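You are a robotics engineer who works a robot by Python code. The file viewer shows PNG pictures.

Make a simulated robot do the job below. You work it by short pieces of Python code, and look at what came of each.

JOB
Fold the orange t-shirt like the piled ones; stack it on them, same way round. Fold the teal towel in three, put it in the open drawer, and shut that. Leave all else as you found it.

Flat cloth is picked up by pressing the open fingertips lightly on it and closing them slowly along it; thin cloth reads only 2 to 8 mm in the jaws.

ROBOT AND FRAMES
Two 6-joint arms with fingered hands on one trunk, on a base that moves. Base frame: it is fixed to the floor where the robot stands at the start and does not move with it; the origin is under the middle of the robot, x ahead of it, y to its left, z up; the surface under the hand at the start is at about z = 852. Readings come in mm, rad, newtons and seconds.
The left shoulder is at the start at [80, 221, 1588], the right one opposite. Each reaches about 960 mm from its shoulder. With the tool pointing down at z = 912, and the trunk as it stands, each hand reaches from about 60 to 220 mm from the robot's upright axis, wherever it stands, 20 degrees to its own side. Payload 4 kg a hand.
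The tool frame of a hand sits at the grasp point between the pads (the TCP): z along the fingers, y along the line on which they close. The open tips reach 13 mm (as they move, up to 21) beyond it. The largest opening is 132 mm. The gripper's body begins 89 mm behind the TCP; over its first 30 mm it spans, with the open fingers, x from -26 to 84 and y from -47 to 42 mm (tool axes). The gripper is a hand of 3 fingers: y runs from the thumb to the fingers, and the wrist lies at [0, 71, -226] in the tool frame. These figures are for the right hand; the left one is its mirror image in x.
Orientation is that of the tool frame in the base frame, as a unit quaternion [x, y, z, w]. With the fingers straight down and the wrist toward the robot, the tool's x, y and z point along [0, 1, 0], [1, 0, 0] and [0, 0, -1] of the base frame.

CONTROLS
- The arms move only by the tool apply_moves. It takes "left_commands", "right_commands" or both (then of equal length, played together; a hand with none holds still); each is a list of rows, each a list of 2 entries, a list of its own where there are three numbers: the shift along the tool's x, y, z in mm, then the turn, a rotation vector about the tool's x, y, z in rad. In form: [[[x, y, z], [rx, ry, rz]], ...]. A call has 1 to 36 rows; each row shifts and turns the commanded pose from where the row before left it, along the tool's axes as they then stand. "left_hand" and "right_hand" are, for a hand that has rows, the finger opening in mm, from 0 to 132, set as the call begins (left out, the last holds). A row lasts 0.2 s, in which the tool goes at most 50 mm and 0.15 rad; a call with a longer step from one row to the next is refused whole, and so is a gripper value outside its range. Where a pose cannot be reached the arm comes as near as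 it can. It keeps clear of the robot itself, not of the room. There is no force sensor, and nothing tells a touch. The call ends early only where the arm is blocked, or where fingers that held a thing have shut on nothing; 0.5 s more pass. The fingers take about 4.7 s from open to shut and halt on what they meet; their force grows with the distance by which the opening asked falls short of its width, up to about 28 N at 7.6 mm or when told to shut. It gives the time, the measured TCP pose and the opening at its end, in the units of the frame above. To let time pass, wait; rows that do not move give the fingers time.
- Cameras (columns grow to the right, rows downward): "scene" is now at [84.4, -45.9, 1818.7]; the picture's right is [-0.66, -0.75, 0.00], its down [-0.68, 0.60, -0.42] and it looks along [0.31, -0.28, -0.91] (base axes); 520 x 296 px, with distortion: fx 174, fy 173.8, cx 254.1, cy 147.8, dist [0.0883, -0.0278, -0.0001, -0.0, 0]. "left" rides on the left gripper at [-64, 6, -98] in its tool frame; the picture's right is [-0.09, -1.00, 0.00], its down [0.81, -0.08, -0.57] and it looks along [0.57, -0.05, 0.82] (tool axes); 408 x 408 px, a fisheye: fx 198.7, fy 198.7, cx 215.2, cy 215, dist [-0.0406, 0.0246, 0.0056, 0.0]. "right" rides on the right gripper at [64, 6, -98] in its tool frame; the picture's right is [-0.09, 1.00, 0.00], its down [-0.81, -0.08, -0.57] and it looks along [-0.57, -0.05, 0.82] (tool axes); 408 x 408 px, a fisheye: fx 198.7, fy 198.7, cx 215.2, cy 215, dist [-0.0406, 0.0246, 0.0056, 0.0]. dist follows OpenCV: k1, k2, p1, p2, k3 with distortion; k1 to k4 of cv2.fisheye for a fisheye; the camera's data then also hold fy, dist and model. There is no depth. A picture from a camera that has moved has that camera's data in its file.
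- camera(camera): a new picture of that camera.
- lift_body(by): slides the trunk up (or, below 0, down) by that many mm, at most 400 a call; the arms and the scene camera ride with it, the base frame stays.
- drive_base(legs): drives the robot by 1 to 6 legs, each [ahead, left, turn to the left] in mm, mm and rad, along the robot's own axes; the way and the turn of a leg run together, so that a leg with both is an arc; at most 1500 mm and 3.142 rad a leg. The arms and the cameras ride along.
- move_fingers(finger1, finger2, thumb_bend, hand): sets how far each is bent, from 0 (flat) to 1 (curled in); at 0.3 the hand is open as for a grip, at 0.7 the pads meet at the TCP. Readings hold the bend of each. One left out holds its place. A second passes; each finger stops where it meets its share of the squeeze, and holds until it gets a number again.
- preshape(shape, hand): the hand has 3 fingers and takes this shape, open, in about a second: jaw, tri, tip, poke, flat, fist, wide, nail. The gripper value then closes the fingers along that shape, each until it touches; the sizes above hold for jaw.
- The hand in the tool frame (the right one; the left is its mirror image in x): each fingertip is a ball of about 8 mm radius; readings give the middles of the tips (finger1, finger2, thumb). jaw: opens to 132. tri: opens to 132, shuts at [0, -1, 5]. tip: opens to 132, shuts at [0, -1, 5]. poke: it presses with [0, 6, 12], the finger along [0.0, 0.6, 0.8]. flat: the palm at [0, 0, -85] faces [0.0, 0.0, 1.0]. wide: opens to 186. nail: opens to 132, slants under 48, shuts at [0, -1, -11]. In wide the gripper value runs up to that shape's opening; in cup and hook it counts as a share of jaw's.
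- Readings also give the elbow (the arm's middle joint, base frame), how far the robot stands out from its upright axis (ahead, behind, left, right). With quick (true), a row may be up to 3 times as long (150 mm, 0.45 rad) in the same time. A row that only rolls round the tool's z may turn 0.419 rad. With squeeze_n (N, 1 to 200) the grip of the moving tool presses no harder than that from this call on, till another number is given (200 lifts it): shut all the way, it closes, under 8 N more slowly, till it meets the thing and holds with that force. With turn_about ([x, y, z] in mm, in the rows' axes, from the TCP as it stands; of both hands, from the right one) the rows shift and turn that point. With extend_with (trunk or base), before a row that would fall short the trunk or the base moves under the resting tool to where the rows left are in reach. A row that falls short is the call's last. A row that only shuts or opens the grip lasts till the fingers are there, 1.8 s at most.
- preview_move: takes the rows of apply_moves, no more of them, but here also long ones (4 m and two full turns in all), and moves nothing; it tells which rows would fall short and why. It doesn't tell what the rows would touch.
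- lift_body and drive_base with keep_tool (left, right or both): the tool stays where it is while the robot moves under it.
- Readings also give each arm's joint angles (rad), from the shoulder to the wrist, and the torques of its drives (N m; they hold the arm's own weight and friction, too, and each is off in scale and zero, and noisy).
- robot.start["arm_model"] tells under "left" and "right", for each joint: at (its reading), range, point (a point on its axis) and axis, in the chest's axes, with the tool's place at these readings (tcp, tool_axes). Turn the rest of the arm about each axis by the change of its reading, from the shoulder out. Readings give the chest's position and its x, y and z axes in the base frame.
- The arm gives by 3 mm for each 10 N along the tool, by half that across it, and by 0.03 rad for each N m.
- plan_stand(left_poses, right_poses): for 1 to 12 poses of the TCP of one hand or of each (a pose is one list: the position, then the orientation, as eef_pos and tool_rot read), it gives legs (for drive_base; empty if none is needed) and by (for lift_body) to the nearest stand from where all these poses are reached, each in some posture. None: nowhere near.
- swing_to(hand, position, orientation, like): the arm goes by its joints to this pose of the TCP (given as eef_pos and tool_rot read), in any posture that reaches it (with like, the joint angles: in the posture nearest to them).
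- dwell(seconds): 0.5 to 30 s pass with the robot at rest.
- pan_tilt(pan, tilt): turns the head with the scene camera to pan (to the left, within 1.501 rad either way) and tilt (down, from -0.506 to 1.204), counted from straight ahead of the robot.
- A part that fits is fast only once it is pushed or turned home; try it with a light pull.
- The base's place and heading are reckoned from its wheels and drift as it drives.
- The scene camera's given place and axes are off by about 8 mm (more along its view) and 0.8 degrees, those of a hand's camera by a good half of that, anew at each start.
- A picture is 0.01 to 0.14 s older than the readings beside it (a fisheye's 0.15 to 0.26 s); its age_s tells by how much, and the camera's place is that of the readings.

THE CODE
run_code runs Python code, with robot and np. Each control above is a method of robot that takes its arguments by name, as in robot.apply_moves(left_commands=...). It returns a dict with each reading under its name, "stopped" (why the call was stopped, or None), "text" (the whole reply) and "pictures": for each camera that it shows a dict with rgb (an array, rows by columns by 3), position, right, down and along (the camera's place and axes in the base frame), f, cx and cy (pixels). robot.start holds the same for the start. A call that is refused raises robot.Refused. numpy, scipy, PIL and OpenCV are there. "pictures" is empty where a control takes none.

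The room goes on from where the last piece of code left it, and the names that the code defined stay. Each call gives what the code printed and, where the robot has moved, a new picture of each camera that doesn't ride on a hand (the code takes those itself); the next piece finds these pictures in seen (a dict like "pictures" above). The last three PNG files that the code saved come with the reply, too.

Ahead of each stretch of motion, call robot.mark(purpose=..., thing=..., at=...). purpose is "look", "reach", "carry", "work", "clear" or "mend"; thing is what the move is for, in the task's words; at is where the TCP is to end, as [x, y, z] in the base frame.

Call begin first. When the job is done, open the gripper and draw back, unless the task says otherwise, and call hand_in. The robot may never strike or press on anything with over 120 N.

Request:
begin()

```text
The code runs in /workdir/runs/start0.
time: 0.0
left_eef_pos: [562.1, -27.8, 967.7]
left_tool_rot: [0.707, 0.707, 0.0, -0.001]
left_width: 131.9
left_shape: jaw
left_bend: [0.3, 0.3, 0.3]
left_fingertips: [[-11.6, 73.8, 6.2], [12.0, 74.2, 5.3], [0.6, -75.5, 3.4]]
left_joint angles: [-0.422, 0.82, 0.0, 0.361, 0.276, -1.826, 0.403]
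left_joint torques: [0.45, 19.61, 0.65, 4.2, 0.24, -0.55, -0.18]
left_elbow: [354.0, 98.0, 1360.0]
right_eef_pos: [444.7, -543.3, 967.3]
right_tool_rot: [0.707, 0.708, 0.0, 0.0]
right_width: 131.9
right_shape: jaw
right_bend: [0.3, 0.3, 0.3]
right_fingertips: [[12.4, 73.8, 4.8], [-12.4, 73.4, 4.6], [-0.2, -74.7, 4.5]]
right_joint angles: [0.639, 0.464, 0.0, 1.0, -0.438, -2.016, -0.717]
right_joint torques: [-1.29, 16.52, -0.31, 5.73, -0.38, -0.55, 0.07]
right_elbow: [242.0, -341.0, 1269.0]
trunk travel left (down, up): [-840.0, 0.0]
robot x, y, heading: [-1.6, -2.7, 0.002]
stands out: [700.0, 290.0, 310.0, 600.0]
chest position: [4.8, -2.5, 1587.4]
chest axes: [[1.0, 0.0, -0.003], [0.0, 1.0, 0.0016], [0.003, -0.0016, 1.0]]
head pan, tilt: [-0.721, 1.134]
at 0 s; pictures: scene
```

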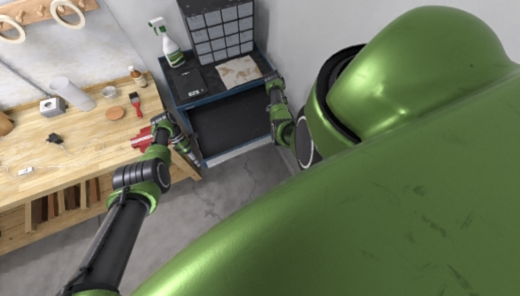

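```python
from PIL import Image
import cv2, json
print(robot.start.keys())
for k,v in robot.start.items():
    if k not in ('pictures','text'): print(k, v)
def save(p,name,s=2):
    im=Image.fromarray(p['rgb']); im=im.resize((im.width*s,im.height*s),Image.LANCZOS); im.save(name)
for c in ['left','right','scene']:
    r=robot.camera(camera=c)
    p=r['pictures'][c]
    print({k:v for k,v in p.items() if k!='rgb'})
    save(p,c+'.png',2 if c!='scene' else 3)
```

```text
dict_keys(['stopped', 'text', 'time', 'left_eef_pos', 'left_tool_rot', 'left_width', 'left_shape', 'left_bend', 'left_fingertips', 'left_joint angles', 'left_joint torques', 'left_elbow', 'right_eef_pos', 'right_tool_rot', 'right_width', 'right_shape', 'right_bend', 'right_fingertips', 'right_joint angles', 'right_joint torques', 'right_elbow', 'trunk travel left (down, up)', 'robot x, y, heading', 'stands out', 'chest position', 'chest axes', 'head pan, tilt', 'pictures', 'arm_model'])
stopped None
time 0.0
left_eef_pos [562.1, -27.8, 967.7]
left_tool_rot [0.707, 0.707, 0.0, -0.001]
left_width 131.9
left_shape jaw
left_bend [0.3, 0.3, 0.3]
left_fingertips [[-11.6, 73.8, 6.2], [12.0, 74.2, 5.3], [0.6, -75.5, 3.4]]
left_joint angles [-0.422, 0.82, 0.0, 0.361, 0.276, -1.826, 0.403]
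left_joint torques [0.45, 19.61, 0.65, 4.2, 0.24, -0.55, -0.18]
left_elbow [354.0, 98.0, 1360.0]
right_eef_pos [444.7, -543.3, 967.3]
right_tool_rot [0.707, 0.708, 0.0, 0.0]
right_width 131.9
right_shape jaw
right_bend [0.3, 0.3, 0.3]
right_fingertips [[12.4, 73.8, 4.8], [-12.4, 73.4, 4.6], [-0.2, -74.7, 4.5]]
right_joint angles [0.639, 0.464, 0.0, 1.0, -0.438, -2.016, -0.717]
right_joint torques [-1.29, 16.52, -0.31, 5.73, -0.38, -0.55, 0.07]
right_elbow [242.0, -341.0, 1269.0]
trunk travel left (down, up) [-840.0, 0.0]
robot x, y, heading [-1.6, -2.7, 0.002]
stands out [700.0, 290.0, 310.0, 600.0]
chest position [4.8, -2.5, 1587.4]
chest axes [[1.0, 0.0, -0.003], [0.0, 1.0, 0.0016], [0.003, -0.0016, 1.0]]
head pan, tilt [-0.721, 1.134]
arm_model {'left': {'at': [-0.42254, 0.821, 0.0, 0.36198, 0.27559, -1.82561, 0.40317], 'range': [[-1.8675, 1.8675], [-1.15192, 2.16421], [0.0, 0.0], [0.03491, 2.56563], [-2.86234, 2.86234], [-2.00713, 2.00713], [-3.00197, 3.00197]], 'point': [[74.9, 223.5, 103.6], [75.2, 223.3, 0.0], [150.5, 189.4, -76.4], [349.8, 99.8, -226.7], [429.3, 64.0, -302.9], [626.0, -24.4, -390.1], [581.2, -24.5, -443.9]], 'axis': [[-0.003, 0.0016, 1.0], [-0.4101, -0.9121, 0.0002], [0.0, 0.0, 0.0], [-0.4101, -0.9121, 0.0002], [-0.8455, 0.3802, 0.3749], [-0.3015, -0.9194, 0.2524], [0.6396, 0.0013, 0.7687]], 'slides': [False, False, False, False, False, False, False], 'tcp': [556.2, -24.8, -616.0], 'tool_axes': [[0.0, 1.0, -0.0016], [1.0, 0.0, 0.0042], [0.0042, -0.0016, -1.0]]}, 'right': {'at': [0.63862, 0.46461, 0.0, 1.00042, -0.43843, -2.01533, -0.71698], 'range': [[-1.8675, 1.8675], [-1.15192, 2.16421], [0.0, 0.0], [0.03491, 2.56563], [-2.86234, 2.86234], [-2.00713, 2.00713], [-3.00197, 3.00197]], 'point': [[74.9, -218.2, 104.3], [75.2, -218.3, 0.7], [116.0, -248.5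, -99.7], [238.3, -339.2, -316.9], [322.6, -401.7, -365.8], [508.4, -539.6, -389.6], [463.7, -539.8, -443.4]], 'axis': [[0.003, -0.0016, -1.0], [-0.596, -0.803, -0.0005], [0.0, 0.0, 0.0], [-0.596, -0.803, -0.0005], [0.7988, -0.5929, -0.1023], [-0.5049, -0.7531, 0.4217], [-0.6388, -0.0026, -0.7694]], 'slides': [False, False, False, False, False, False, False], 'tcp': [438.9, -540.3, -615.6], 'tool_axes': [[-0.0009, 1.0, -0.0027], [1.0, 0.0009, 0.0053], [0.0053, -0.0027, -1.0]]}}
{'position': array([ 567.9,  -92.6, 1065.4]), 'right': array([-0.9955, -0.0943,  0.0024]), 'down': array([-0.0757,  0.8129,  0.5776]), 'along': array([-0.0564,  0.5748, -0.8163]), 'f': 198.7, 'cx': 215.2, 'cy': 215.0, 'fy': 198.7, 'dist': array([-0.0406,  0.0246,  0.0056,  0.    ]), 'model': 'fisheye', 'age_s': 0.209}
{'position': array([ 450.4, -478.9, 1065.4]), 'right': array([ 0.9959, -0.0902, -0.0014]), 'down': array([-0.0731, -0.8154,  0.5743]), 'along': array([-0.053 , -0.5718, -0.8187]), 'f': 198.7, 'cx': 215.2, 'cy': 215.0, 'fy': 198.7, 'dist': array([-0.0406,  0.0246,  0.0056,  0.    ]), 'model': 'fisheye', 'age_s': 0.226}
{'position': array([  84.4,  -45.9, 1818.7]), 'right': array([-0.6603, -0.751 ,  0.0008]), 'down': array([-0.682 ,  0.5991, -0.4194]), 'along': array([ 0.3145, -0.2775, -0.9078]), 'f': 174.0, 'cx': 254.1, 'cy': 147.8, 'fy': 173.8, 'dist': array([ 0.0883, -0.0278, -0.0001, -0.    ,  0.    ]), 'model': 'radial', 'age_s': 0.037}
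at 0 s; pictures: left.png, right.png, scene.png
```

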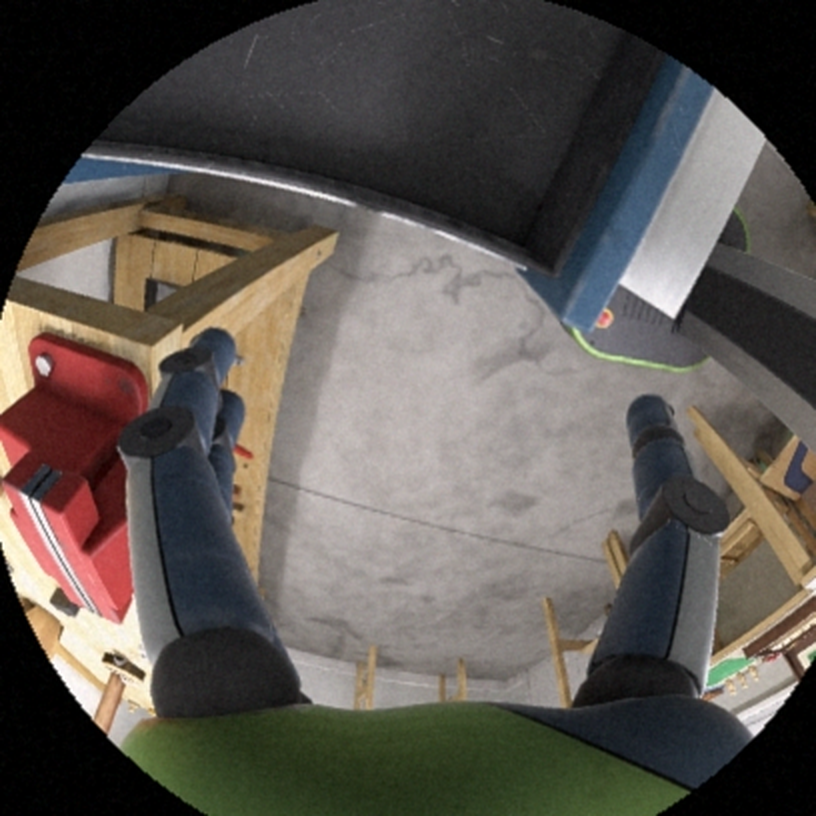

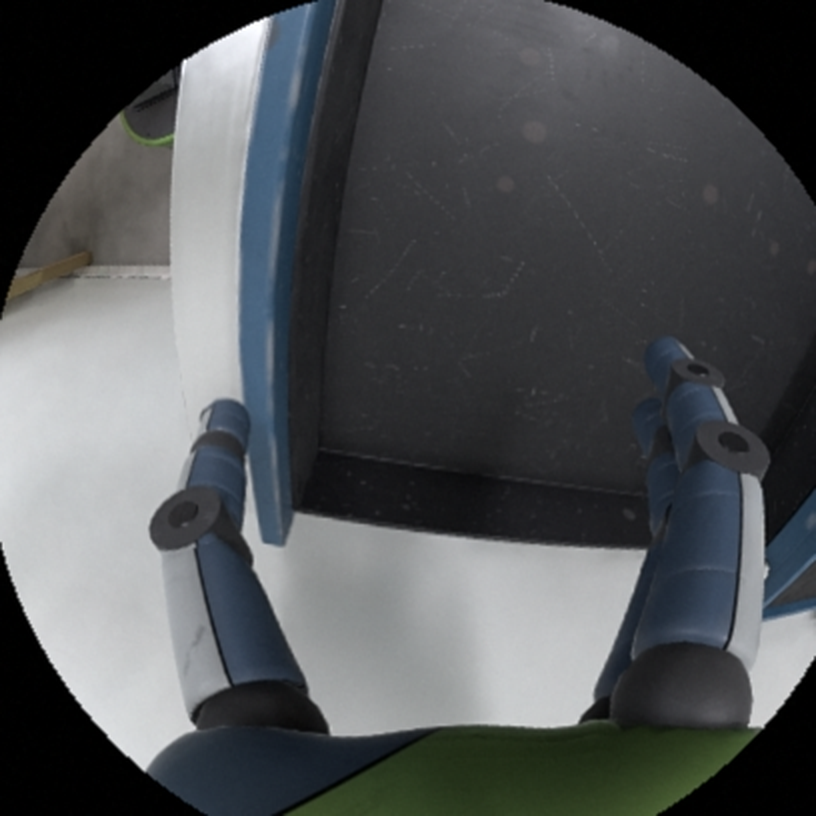

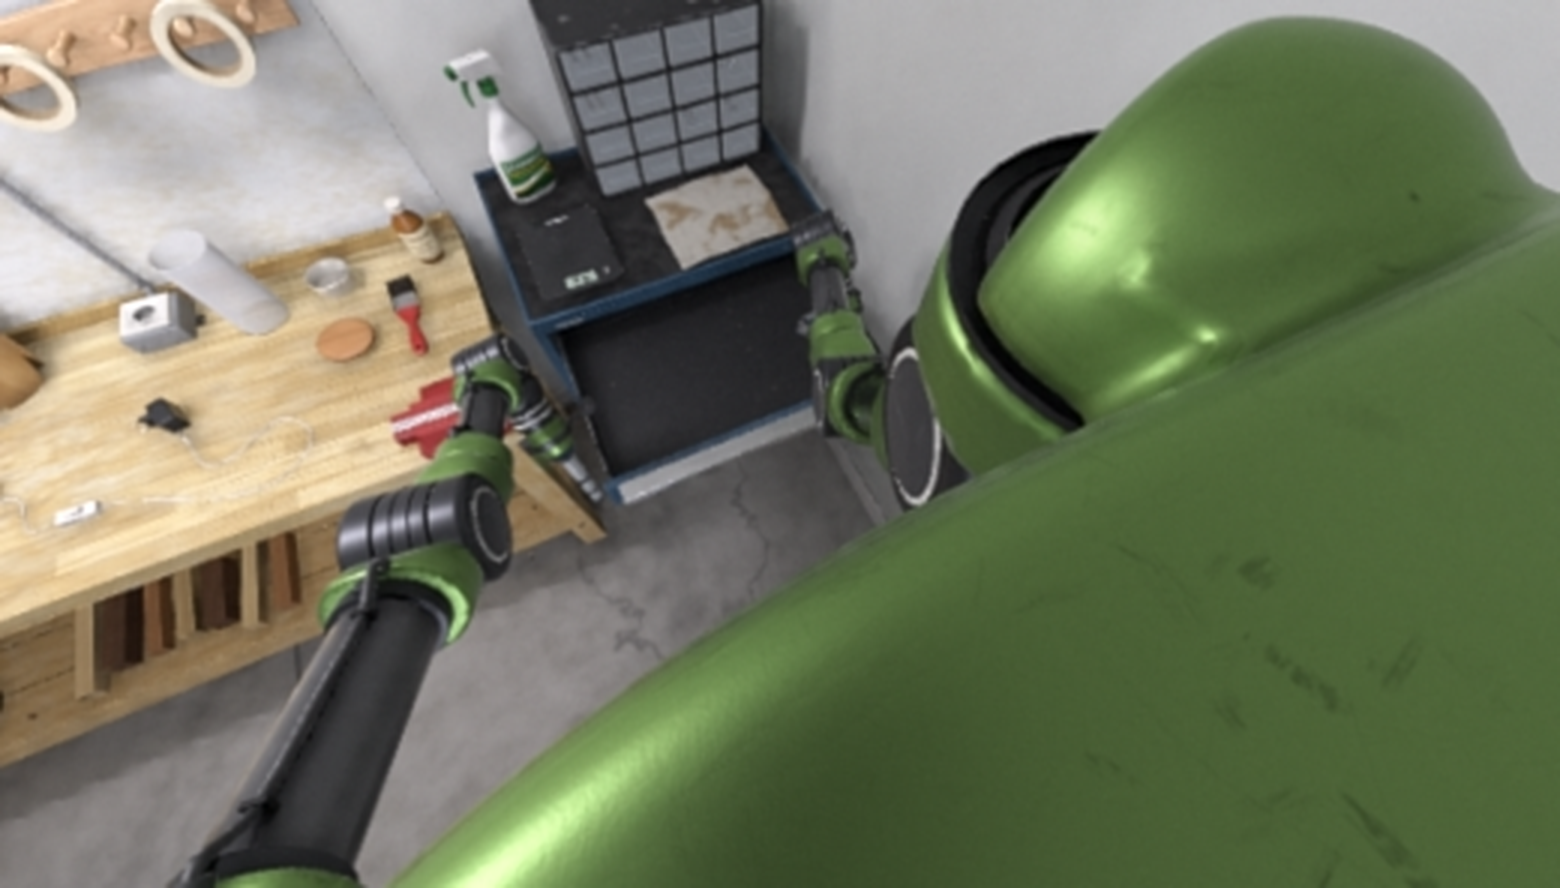

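```python
import pickle
PICS={}
def snap(name,cam='scene',s=3):
    p=robot.camera(camera=cam)['pictures'][cam]
    PICS[name]=p
    save(p,name+'.png',s if cam=='scene' else 2)
    return p
PICS['s0']=robot.start['pictures']['scene']
PICS['l0']=robot.camera(camera='left')['pictures']['left']
PICS['r0']=robot.camera(camera='right')['pictures']['right']
robot.mark(purpose='look',thing='orange t-shirt and teal towel',at=[562,-28,968])
r=robot.pan_tilt(pan=1.3,tilt=0.6)
print(r['text'])
p=snap('s1')
```

```text
time: 2.4
left_eef_pos: [562.1, -28.1, 967.7]
left_tool_rot: [0.707, 0.707, 0.0, -0.002]
left_width: 131.9
left_shape: jaw
left_bend: [0.3, 0.3, 0.3]
left_fingertips: [[-11.6, 73.8, 6.2], [12.0, 74.2, 5.3], [0.6, -75.5, 3.4]]
left_joint angles: [-0.422, 0.831, 0.0, 0.34, 0.274, -1.817, 0.401]
left_joint torques: [-0.07, 19.97, 0.96, 3.9, 0.27, -0.6, -0.24]
left_elbow: [356.0, 97.0, 1363.0]
right_eef_pos: [444.5, -543.2, 967.0]
right_tool_rot: [0.707, 0.707, 0.0, -0.001]
right_width: 131.9
right_shape: jaw
right_bend: [0.3, 0.3, 0.3]
right_fingertips: [[12.4, 73.8, 4.8], [-12.4, 73.4, 4.6], [-0.2, -74.7, 4.5]]
right_joint angles: [0.639, 0.464, 0.0, 0.998, -0.438, -2.016, -0.717]
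right_joint torques: [-1.55, 15.61, -0.16, 6.12, -0.31, -0.55, 0.04]
right_elbow: [242.0, -341.0, 1269.0]
trunk travel left (down, up): [-840.0, 0.0]
robot x, y, heading: [-1.6, -2.7, 0.002]
stands out: [700.0, 290.0, 310.0, 600.0]
chest position: [4.8, -2.4, 1587.4]
chest axes: [[1.0, 0.0, -0.003], [0.0, 1.0, 0.0015], [0.003, -0.0015, 1.0]]
head pan, tilt: [1.299, 0.602]
at 2 s; pictures: scene, s1.png
```

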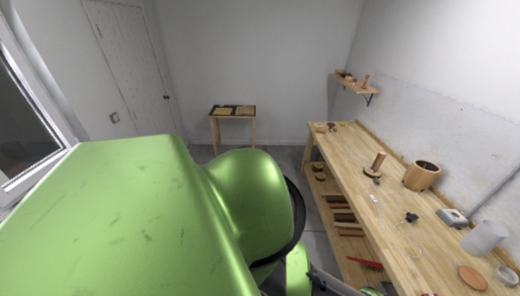

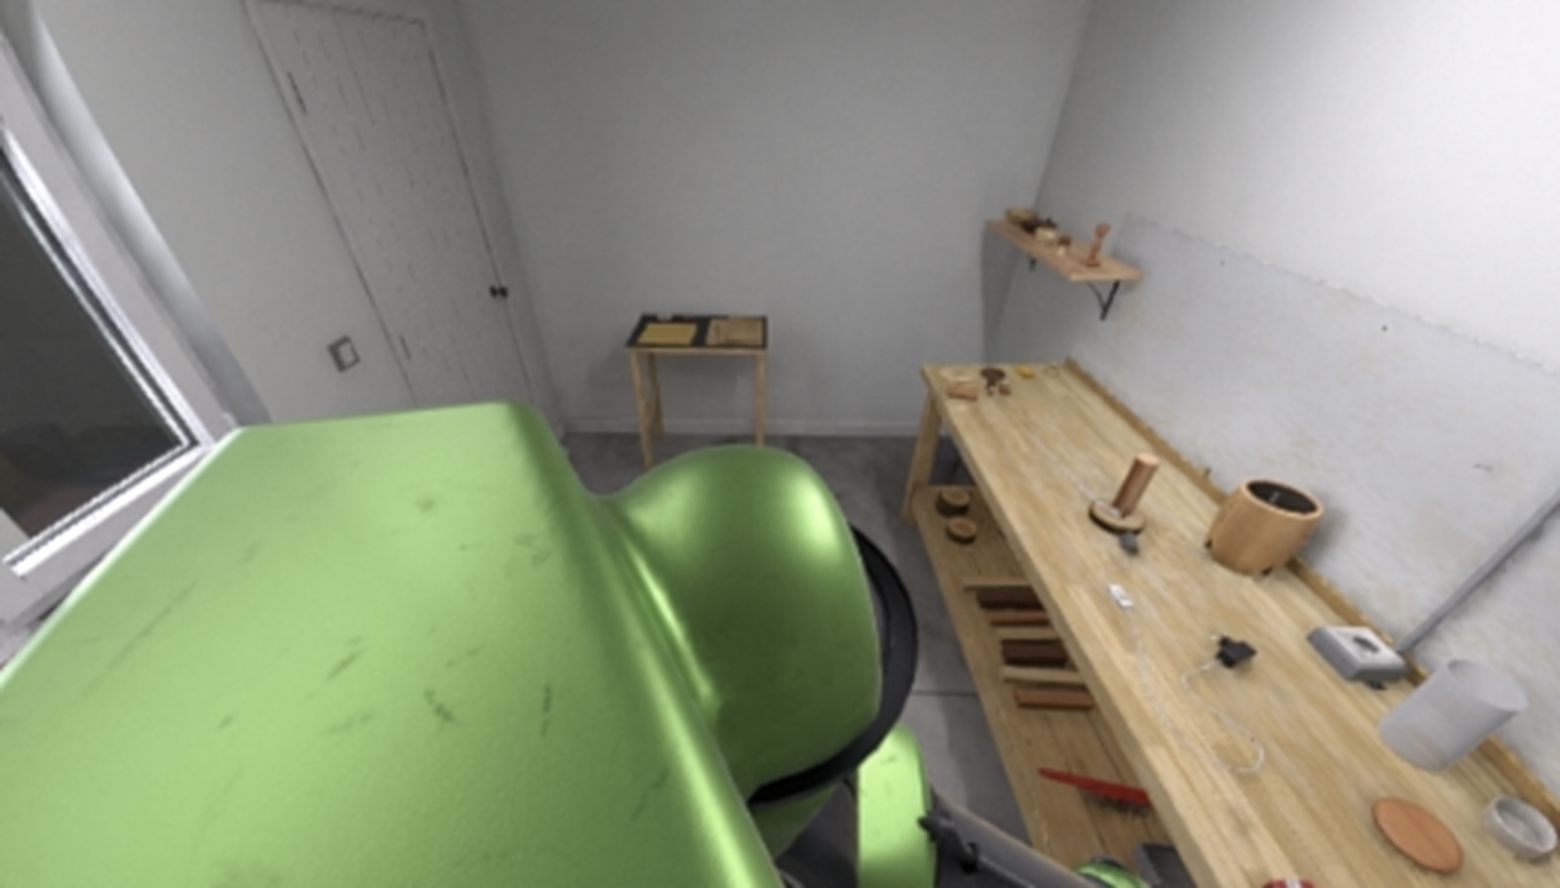

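```python
r=robot.pan_tilt(pan=-1.5,tilt=0.45)
p=snap('s2')
print({k:v for k,v in p.items() if k!='rgb'})
im=Image.fromarray(PICS['l0']['rgb']).crop((280,170,408,380)).resize((128*6,210*6),Image.LANCZOS).rotate(180); im.save('c.png')
```

```text
{'position': array([  43.1, -104.1, 1878.1]), 'right': array([-0.9974, -0.0726,  0.0029]), 'down': array([-0.0343,  0.4349, -0.8998]), 'along': array([ 0.0641, -0.8976, -0.4362]), 'f': 174.0, 'cx': 254.1, 'cy': 147.8, 'fy': 173.8, 'dist': array([ 0.0883, -0.0278, -0.0001, -0.    ,  0.    ]), 'model': 'radial', 'age_s': 0.018}
at 5 s; pictures: scene, s2.png, c.png
```

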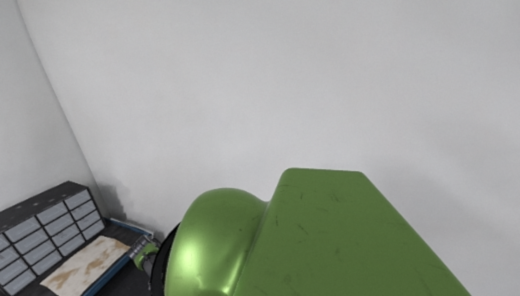

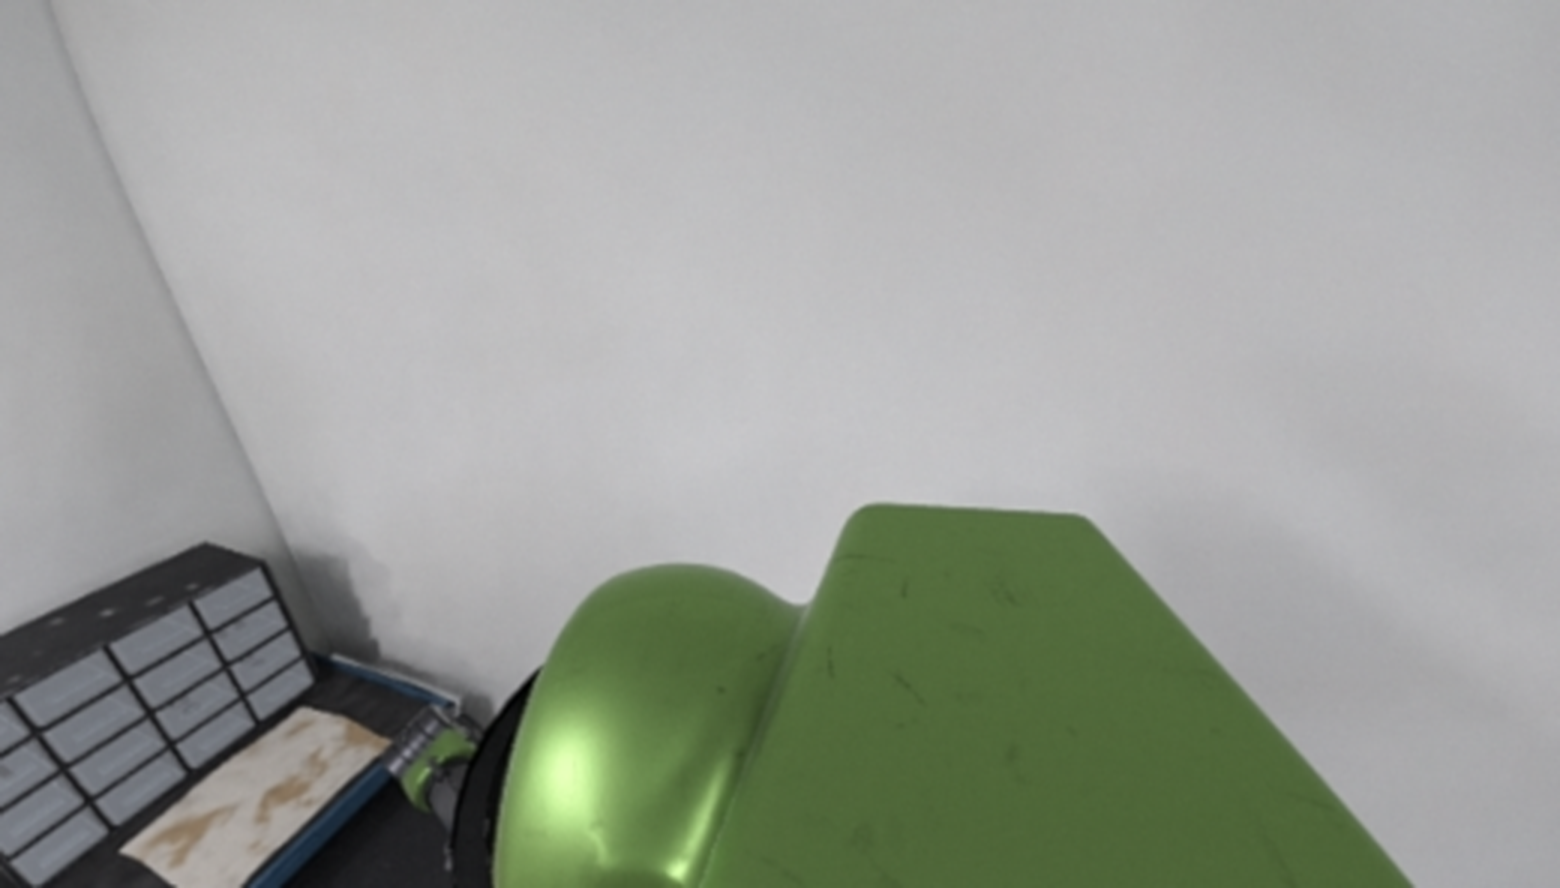

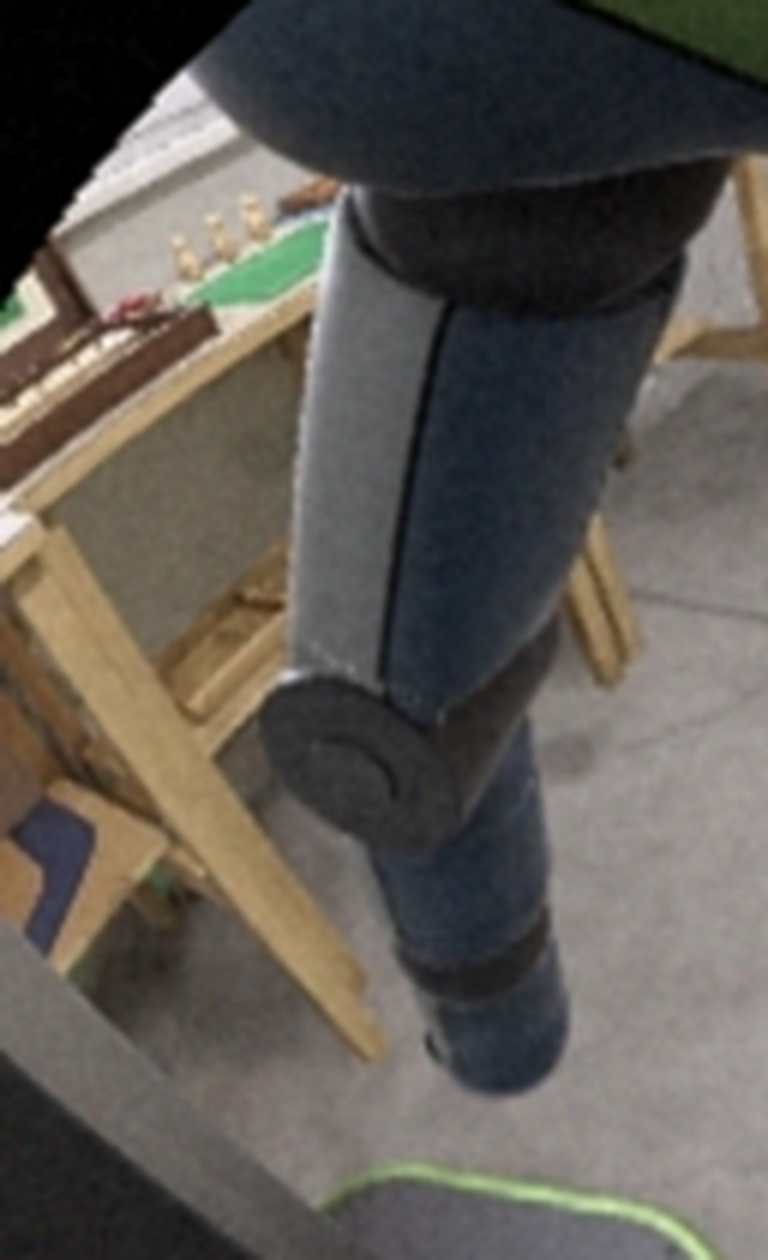

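```python
from scipy.spatial.transform import Rotation as Rot
def Kmat(p): return np.array([[p['f'],0,p['cx']],[0,p['fy'],p['cy']],[0,0,1.]])
def Rcam(p):
    R=np.array([p['right'],p['down'],p['along']],float).T
    u,s,vt=np.linalg.svd(R); return u@vt
def rays(p,uv):
    uv=np.array(uv,float).reshape(-1,1,2)
    if p['model']=='fisheye':
        x=(uv[:,0,0]-p['cx'])/p['f']; y=(uv[:,0,1]-p['cy'])/p['fy']
        td=np.hypot(x,y); k=p['dist']; t=td.copy()
        for i in range(30):
            f=t*(1+k[0]*t**2+k[1]*t**4+k[2]*t**6+k[3]*t**8)-td
            df=1+3*k[0]*t**2+5*k[1]*t**4+7*k[2]*t**6+9*k[3]*t**8
            t=t-f/df
        d=np.stack([np.sin(t)*x/np.maximum(td,1e-9),np.sin(t)*y/np.maximum(td,1e-9),np.cos(t)],1)
    else:
        x=(uv[:,0,0]-p['cx'])/p['f']; y=(uv[:,0,1]-p['cy'])/p['fy']
        rd=np.hypot(x,y); k=p['dist']; t=rd.copy()
        for i in range(30):
            f=t*(1+k[0]*t**2+k[1]*t**4)-rd; df=1+3*k[0]*t**2+5*k[1]*t**4
            t=t-f/df
        s=t/np.maximum(rd,1e-9)
        d=np.stack([x*s,y*s,np.ones_like(x)],1); d/=np.linalg.norm(d,axis=1)[:,None]
    return d@Rcam(p).T
def onz(p,uv,z,s=1):
    uv=(np.array(uv,float).reshape(-1,2)+0.5)/s-0.5
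    d=rays(p,uv); o=np.array(p['position'],float)
    t=(z-o[2])/d[:,2]
    return o+d*t[:,None]
def proj(p,P):
    P=np.array(P,float).reshape(-1,3)
    c=(P-np.array(p['position'],float))@Rcam(p)
    k=p['dist']
    if p['model']=='fisheye':
        r=np.hypot(c[:,0],c[:,1]); t=np.arctan2(r,c[:,2])
        td=t*(1+k[0]*t**2+k[1]*t**4+k[2]*t**6+k[3]*t**8)
        u=p['cx']+p['f']*td*c[:,0]/np.maximum(r,1e-9); v=p['cy']+p['fy']*td*c[:,1]/np.maximum(r,1e-9)
        bad=t>1.45
    else:
        x=c[:,0]/c[:,2]; y=c[:,1]/c[:,2]; r2=x*x+y*y
        s=1+k[0]*r2+k[1]*r2*r2
        u=p['cx']+p['f']*(x*s+2*k[2]*x*y); v=p['cy']+p['fy']*(y*s+k[2]*(r2+2*y*y))
        bad=(c[:,2]<=0)|(r2>3.4)
    u[bad]=-1e4; v[bad]=-1e4
    return np.stack([u,v],1)
def tri(obs):
    A=np.zeros((3,3)); b=np.zeros(3); L=[]
    for p,uv,s in obs:
        d=rays(p,(np.array(uv,float)+.5)/s-.5)[0]; o=np.array(p['position'],float)
        M=np.eye(3)-np.outer(d,d); A+=M; b+=M@o; L.append((M,o))
    X=np.linalg.solve(A,b)
    return X,[round(float(np.linalg.norm(M@(X-o))),1) for M,o in L]
np.set_printoptions(precision=1,suppress=True)
p=PICS['s0']
print('bench corner etc',onz(p,[(445,215),(520,410),(0,622),(395,430)],900,3))
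print('drawer',onz(p,[(553,335),(612,482),(620,503),(815,405),(815,430)],852,3))
print('floor',onz(p,[(603,538),(880,525),(830,440)],0,3))
p=PICS['s1']
print(onz(p,[(650,468),(905,522),(565,437),(860,437)],0,3))
p=PICS['l0']
print('floor l',onz(p,[(688,408),(608,533),(548,598),(372,648),(460,660),(335,237),(480,685),(570,325),(690,368)],0,2))
p=PICS['r0']
print('floor r',onz(p,[(90,255),(130,275),(170,275),(150,145)],0,2))
print(tri([(PICS['s0'],(612,482),3),(PICS['l0'],(557,272),2)]))
print(tri([(PICS['s0'],(620,503),3),(PICS['l0'],(675,318),2)]))
print(tri([(PICS['s0'],(603,538),3),(PICS['l0'],(335,237),2)]))
```

```text
bench corner etc [[1330.6 -159.5  900. ]
 [ 773.8  -17.1  900. ]
 [ 967.4  786.   900. ]
 [ 886.   177.8  900. ]]
drawer [[ 928.  -167.7  852. ]
 [ 553.9  -65.   852. ]
 [ 507.9  -52.   852. ]
 [ 416.2 -484.   852. ]
 [ 373.5 -443.2  852. ]]
floor [[ 813.7   59.9    0. ]
 [ 202.4 -705.1    0. ]
 [ 559.1 -807.     0. ]]
[[  76.4 2653.     0. ]
 [1297.  1827.8    0. ]
 [-408.4 3133.9    0. ]
 [1405.1 2618.6    0. ]]
floor l [[-452.4  466.1    0. ]
 [-368.5 1155.4    0. ]
 [-248.3 1714.     0. ]
 [ 718.  2464.6    0. ]
 [ 101.  2622.     0. ]
 [ 807.9   53.2    0. ]
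 [-171.8 3259.3    0. ]
 [ 122.   240.4    0. ]
 [-382.2  307.3    0. ]]
floor r [[-709.7 -391.8    0. ]
 [-543.8 -515.7    0. ]
 [-373.3 -562.4    0. ]
 [-341.2 -139.3    0. ]]
(array([518.8, -66. , 923.1]), [2.4, 2.4])
(array([470. , -57.4, 935.6]), [6.1, 6.1])
(array([807.4,  55.5,  10.6]), [4.2, 4.2])
at 5 s; pictures: none, as the robot has not moved
```

```python
def persp(p,yaw,pitch,f=400,W=900,H=700):
    a=np.array([np.cos(yaw)*np.cos(pitch),np.sin(yaw)*np.cos(pitch),-np.sin(pitch)])
    rt=np.array([np.sin(yaw),-np.cos(yaw),0]); dn=np.cross(a,rt)
    u,v=np.meshgrid(np.arange(W)-W/2,np.arange(H)-H/2)
    P=np.array(p['position'])+ (a*f+u[...,None]*rt+v[...,None]*dn)
    uv=proj(p,P.reshape(-1,3)).reshape(H,W,2).astype(np.float32)
    return cv2.remap(p['rgb'],uv[...,0],uv[...,1],cv2.INTER_CUBIC)
Image.fromarray(persp(PICS['l0'],np.radians(120),0.3,600,1200,800)).save('a.png')
Image.fromarray(persp(PICS['s1'],np.radians(88),0.3,2000,1000,600)).save('b.png')
```

```text
at 5 s; pictures: a.png, b.png
```

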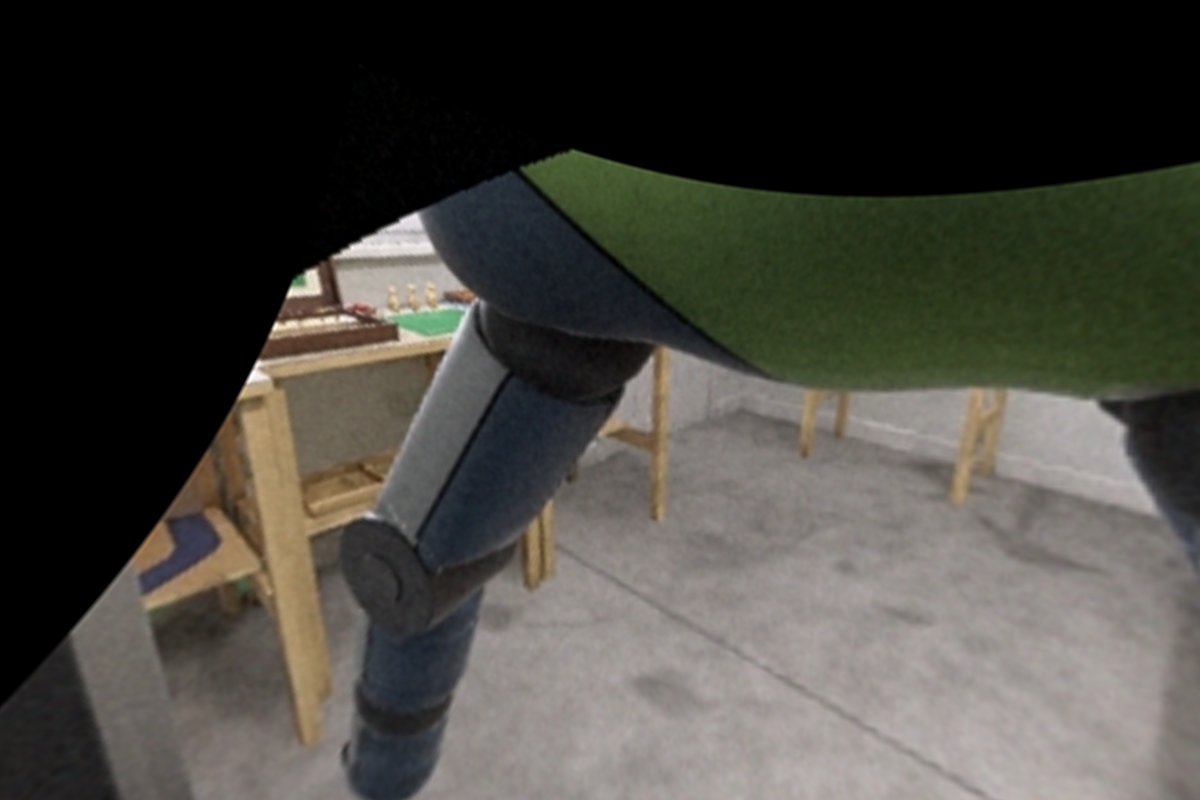

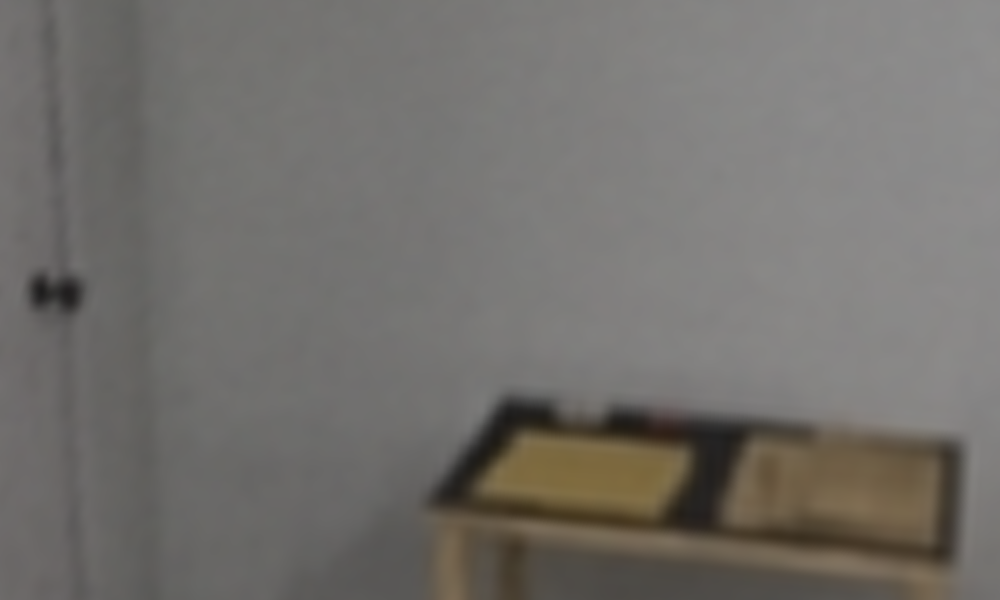

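```python
from scipy.optimize import least_squares
from scipy.spatial.transform import Slerp
AM=robot.start['arm_model']
JI=[0,1,3,4,5,6]
def fk(h,q,pts=False):
    m=AM[h]; R=np.eye(3); t=np.zeros(3); P=[]
    for i in range(7):
        pt=np.array(m['point'][i]); P.append(R@pt+t)
        if i==2: continue
        a=np.array(m['axis'][i],float); a/=np.linalg.norm(a)
        Ri=Rot.from_rotvec(a*(q[i]-m['at'][i])).as_matrix()
        t=t+R@(pt-Ri@pt); R=R@Ri
    T=np.array(m['tool_axes'],float).T
    if pts: return R@np.array(m['tcp'])+t, R@T, P
    return R@np.array(m['tcp'])+t, R@T
def ik(h,pos,R,q0):
    # pos,R in chest frame
    rg=np.array(AM[h]['range'])[JI]
    def f(x):
        q=np.zeros(7); q[JI]=x
        p,Rr=fk(h,q)
        return np.r_[p-pos,200*Rot.from_matrix(Rr@R.T).as_rotvec()]
    x0=np.clip(np.array(q0)[JI],rg[:,0]+1e-3,rg[:,1]-1e-3)
    s=least_squares(f,x0,bounds=(rg[:,0],rg[:,1]),max_nfev=60)
    q=np.zeros(7); q[JI]=s.x
    return q,np.linalg.norm(s.fun)
def Rdown(yaw,tilt=0,roll=0):
    # tool y (thumb->fingers) has heading yaw; tilt>0 leans the tips toward +y ; roll about tool y
    y=np.array([np.cos(yaw),np.sin(yaw),0]); z=np.array([0,0,-1.]); x=np.cross(y,z)
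    R=np.array([x,y,z]).T
    return R@Rot.from_rotvec([-tilt,0,0]).as_matrix()@Rot.from_rotvec([0,roll,0]).as_matrix()
S=dict(robot.start)
def tochest(pos,R,S):
    C=np.array(S['chest axes']).T; c=np.array(S['chest position'])
    return C.T@(np.array(pos)-c), C.T@R
np.set_printoptions(precision=2,suppress=True)
for h,sg in (('left',1),('right',-1)):
  for yaw in (0,-sg*45,-sg*90,-sg*135,180,sg*90):
    for pos in ([330,sg*300,1100],[400,sg*250,1050]):
        p_,R_=tochest(pos,Rdown(np.radians(yaw)),S)
        q,e=ik(h,p_,R_,S[h+'_joint angles']); print(h,yaw,pos,q,round(e,1))
```

```text
left 0 [330, 300, 1100] [ 0.3   0.84  0.    0.03 -0.19 -2.01 -0.39] 215.9
left 0 [400, 250, 1050] [ 0.08  0.88  0.    0.03 -0.05 -2.01 -0.09] 149.6
left -45 [330, 300, 1100] [ 0.15  0.86  0.    0.03 -0.56 -2.01 -1.  ] 214.8
left -45 [400, 250, 1050] [-0.05  0.89  0.    0.03 -0.47 -2.01 -0.72] 154.0
left -90 [330, 300, 1100] [-0.03  0.85  0.    0.03 -0.79 -1.91 -1.43] 238.9
left -90 [400, 250, 1050] [-0.13 -0.14  0.    2.01 -0.73 -1.88 -1.67] 0.0
left -135 [330, 300, 1100] [ 0.14 -0.45  0.    2.4  -0.4  -1.38 -2.54] 0.0
left -135 [400, 250, 1050] [-0.08 -0.28  0.    2.14 -0.52 -1.38 -2.3 ] 0.0
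left 180 [330, 300, 1100] [ 0.42 -0.47  0.    2.42  0.27 -1.3   2.74] 0.0
left 180 [400, 250, 1050] [ 0.13 -0.34  0.    2.18  0.1  -1.15  3.  ] 1.9
left 90 [330, 300, 1100] [ 0.51  0.86  0.    0.03  0.63 -2.01  1.09] 217.5
left 90 [400, 250, 1050] [ 0.3  -0.11  0.    1.98  0.74 -1.99  1.54] 0.0
right 0 [330, -300, 1100] [ 0.32 -0.48  0.    2.31 -0.21 -2.01 -0.44] 107.6
right 0 [400, -250, 1050] [ 0.09 -0.27  0.    2.02 -0.07 -2.01 -0.12] 98.8
right 45 [330, -300, 1100] [ 0.18 -0.35  0.    2.28 -0.63 -2.01 -1.29] 56.8
right 45 [400, -250, 1050] [-0.   -0.18  0.    1.99 -0.54 -2.01 -1.04] 57.9
right 90 [330, -300, 1100] [ 0.03 -0.31  0.    2.3  -0.74 -1.87 -1.88] 0.0
right 90 [400, -250, 1050] [-0.13 -0.14  0.    2.01 -0.73 -1.88 -1.67] 0.0
right 135 [330, -300, 1100] [ 0.14 -0.45  0.    2.4  -0.4  -1.38 -2.54] 0.0
right 135 [400, -250, 1050] [-0.08 -0.28  0.    2.14 -0.52 -1.38 -2.3 ] 0.0
right 180 [330, -300, 1100] [ 0.02 -0.56  0.    2.43 -0.24 -1.14 -3.  ] 57.3
right 180 [400, -250, 1050] [-0.03 -0.36  0.    2.18 -0.15 -1.11 -3.  ] 30.1
right -90 [330, -300, 1100] [ 0.48 -0.32  0.    2.28  0.68 -2.01  1.43] 40.9
right -90 [400, -250, 1050] [ 0.3  -0.11  0.    1.98  0.74 -1.99  1.54] 0.0
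at 5 s; pictures: none, as the robot has not moved
```

```python
HS=('left','right')
CMD={}
def meas(h,St=None):
    St=St or S
    return np.array(St[h+'_eef_pos'],float),Rot.from_quat(St[h+'_tool_rot']).as_matrix()
def upd(r,sync=False):
    for k,v in r.items():
        if k!='pictures': S[k]=v
    if sync or r.get('stopped'):
        for h in HS: CMD[h]=meas(h)
    return r
def brief():
    for h in HS:
        p,R=meas(h); e=p-CMD[h][0]
        print(h,'pos',p,'err',e,'rot err',round(np.linalg.norm(Rot.from_matrix(R@CMD[h][1].T).as_rotvec()),3),'w',S[h+'_width'],'q',np.array(S[h+'_joint angles'])[JI],'tq',np.array(S[h+'_joint torques'])[JI])
    print('t',S['time'],'base',S['robot x, y, heading'],'chest',S['chest position'],'out',S['stands out'],'stopped',S['stopped'])
def mkrows(h,poses):
    p0,R0=CMD[h]; rows=[]
    for p,R in poses:
        rows.append([[float(x) for x in R0.T@(p-p0)],[float(x) for x in Rot.from_matrix(R0.T@R).as_rotvec()]])
        p0,R0=np.array(p,float),R
    return rows
def play(left=None,right=None,**kw):
    a={}
    if left is not None: a['left_commands']=mkrows('left',left)
    if right is not None: a['right_commands']=mkrows('right',right)
    r=robot.apply_moves(**a,**kw)
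    if left is not None: CMD['left']=(np.array(left[-1][0],float),left[-1][1])
    if right is not None: CMD['right']=(np.array(right[-1][0],float),right[-1][1])
    upd(r)
    if r['stopped']: print('STOPPED',r['stopped'])
    return r
def jpath(h,pos,R,n):
    q0=np.array(S[h+'_joint angles']); p_,R_=tochest(pos,R,S)
    q1,e=ik(h,p_,R_,[0,-0.2,0,2.0,0,-1.5,-1.5]); assert e<1,(e,q1)
    C=np.array(S['chest axes']).T; c=np.array(S['chest position'])
    pa,Ra=fk(h,q0); pa=C@pa+c; off=CMD[h][0]-pa
    out=[]
    for i in range(1,n+1):
        s=i/n; p,Rr=fk(h,q0+(q1-q0)*s); u,_,vt=np.linalg.svd(C@Rr)
        out.append((C@p+c+off*(1-s),u@vt))
    out[-1]=(np.array(pos,float),R)
    return out
upd(robot.camera(camera='scene'),True)
L=jpath('left',[370,250,1070],Rdown(np.radians(-110)),17)
Rr=jpath('right',[370,-250,1070],Rdown(np.radians(110)),17)
for a,b,ra,rb in zip(L,Rr,mkrows('left',L),mkrows('right',Rr)): print(a[0],b[0],[round(np.linalg.norm(x),2) for x in ra+rb])
print(robot.preview_move(left_commands=mkrows('left',L),right_commands=mkrows('right',Rr))['text'])
```

```text
[572.71 -20.99 958.  ] [ 454.51 -521.6   966.12] [np.float64(15.9), np.float64(0.14), np.float64(23.84), np.float64(0.11)]
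[580.17 -13.16 950.96] [ 462.18 -499.45  965.9 ] [np.float64(12.91), np.float64(0.14), np.float64(23.44), np.float64(0.11)]
[584.41  -4.22 946.31] [ 467.7  -477.08  966.61] [np.float64(10.93), np.float64(0.14), np.float64(23.06), np.float64(0.11)]
[585.4    5.91 943.83] [ 471.09 -454.71  968.25] [np.float64(10.48), np.float64(0.13), np.float64(22.68), np.float64(0.11)]
[583.21  17.29 943.28] [ 472.39 -432.59  970.8 ] [np.float64(11.61), np.float64(0.13), np.float64(22.31), np.float64(0.12)]
[577.95  29.99 944.49] [ 471.67 -410.92  974.23] [np.float64(13.79), np.float64(0.13), np.float64(21.95), np.float64(0.12)]
[569.77  44.03 947.32] [ 469.02 -389.92  978.55] [np.float64(16.49), np.float64(0.13), np.float64(21.6), np.float64(0.12)]
[558.87  59.43 951.67] [ 464.56 -369.78  983.73] [np.float64(19.37), np.float64(0.13), np.float64(21.27), np.float64(0.11)]
[545.46  76.2  957.52] [ 458.42 -350.69  989.79] [np.float64(22.26), np.float64(0.12), np.float64(20.95), np.float64(0.11)]
[529.75  94.3  964.9 ] [ 450.76 -332.8   996.71] [np.float64(25.08), np.float64(0.12), np.float64(20.66), np.float64(0.11)]
[511.95 113.7  973.87] [ 441.75 -316.25 1004.5 ] [np.float64(27.81), np.float64(0.12), np.float64(20.39), np.float64(0.11)]
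[492.25 134.3  984.57] [ 431.58 -301.16 1013.17] [np.float64(30.45), np.float64(0.12), np.float64(20.16), np.float64(0.11)]
[470.82 155.99 997.16] [ 420.42 -287.62 1022.72] [np.float64(32.99), np.float64(0.12), np.float64(19.97), np.float64(0.11)]
[ 447.79  178.62 1011.8 ] [ 408.49 -275.71 1033.16] [np.float64(35.45), np.float64(0.12), np.float64(19.83), np.float64(0.11)]
[ 423.27  201.99 1028.7 ] [ 395.98 -265.45 1044.51] [np.float64(37.86), np.float64(0.11), np.float64(19.76), np.float64(0.11)]
[ 397.33  225.88 1048.04] [ 383.09 -256.89 1056.78] [np.float64(40.22), np.float64(0.11), np.float64(19.76), np.float64(0.11)]
[ 370.  250. 1070.] [ 370. -250. 1070.] [np.float64(42.55), np.float64(0.11), np.float64(19.83), np.float64(0.11)]
every row is in reach
left fingertips at the last pose, as now bent (base frame): [[331.0, 187.0, 1066.0], [353.0, 178.0, 1066.0], [393.0, 322.0, 1067.0]]
right fingertips at the last pose, as now bent (base frame): [[333.0, -183.0, 1066.0], [355.0, -175.0, 1066.0], [395.0, -319.0, 1067.0]]
at 5 s; pictures: scene
```

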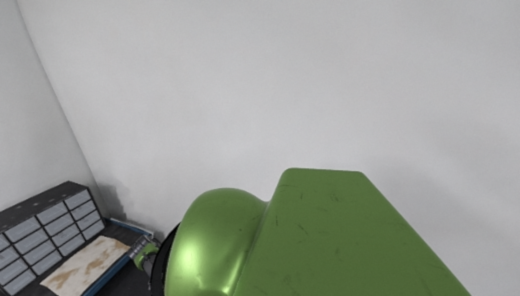

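```python
L2=[(np.array([p[0],p[1],968+102*((i+1)/17)]),R) for i,(p,R) in enumerate(L)]
R2=[(np.array([p[0],p[1],967+103*((i+1)/17)]),R) for i,(p,R) in enumerate(Rr)]
t=robot.preview_move(left_commands=mkrows('left',L2),right_commands=mkrows('right',R2))['text']; print(t)
if t.startswith('every row'):
    robot.mark(purpose='reach',thing='orange t-shirt',at=[370,250,1070])
    play(L2,R2); brief()
```

```text
every row is in reach
left fingertips at the last pose, as now bent (base frame): [[331.0, 186.0, 1066.0], [354.0, 178.0, 1066.0], [393.0, 322.0, 1067.0]]
right fingertips at the last pose, as now bent (base frame): [[332.0, -183.0, 1066.0], [355.0, -175.0, 1066.0], [394.0, -319.0, 1067.0]]
left pos [ 367.7  251.6 1071.1] err [-2.3  1.6  1.1] rot err 0.004 w 131.9 q [-0.13 -0.29  2.2  -0.69 -1.7  -1.95] tq [ 0.07  2.52  4.58 -0.4   0.15 -0.23]
right pos [ 369.4 -248.8 1070.9] err [-0.6  1.2  0.9] rot err 0.006 w 131.9 q [-0.15 -0.28  2.2  -0.69 -1.71 -1.94] tq [-1.34  2.6   6.63 -0.44  0.13 -0.01]
t 9.2 base [-1.6, -2.7, 0.002] chest [0.7, -0.0, 1587.4] out [410.0, 290.0, 340.0, 330.0] stopped None
at 9 s; pictures: scene
```

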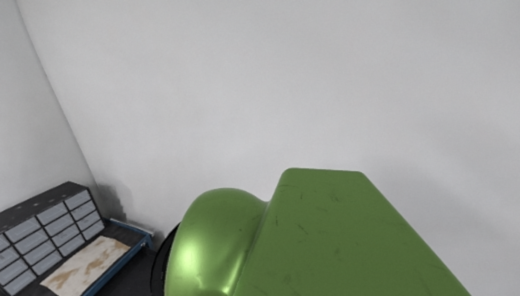

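```python
robot.mark(purpose='look',thing='orange t-shirt and teal towel',at=[-420,-150,1070])
upd(robot.pan_tilt(pan=0,tilt=1.0))
snap('s3'); snap('l3','left'); snap('r3','right')
robot.mark(purpose='reach',thing='orange t-shirt',at=[-420,-150,1070])
r=upd(robot.drive_base(legs=[[0,0,2.88]]),True); brief()
p=snap('s4')
save(PICS['s3'],'s3.png',3); save(PICS['r3'],'r3.png',2); save(PICS['s4'],'s4.png',3)
```

```text
left pos [-422.  -144.5 1070.8] err [0. 0. 0.] rot err 0.0 w 131.9 q [-0.14 -0.29  2.2  -0.69 -1.7  -1.95] tq [ 0.28  2.5   5.23 -0.35  0.09 -0.23]
right pos [-290.3  338.  1071.2] err [0. 0. 0.] rot err 0.0 w 131.9 q [-0.14 -0.28  2.2  -0.69 -1.71 -1.95] tq [-0.98  2.97  6.35 -0.51  0.08  0.06]
t 18.3 base [2.5, 0.8, 2.877] chest [-1.5, 0.2, 1587.4] out [410.0, 290.0, 340.0, 330.0] stopped None
at 18 s; pictures: scene, s3.png, r3.png, s4.png
```

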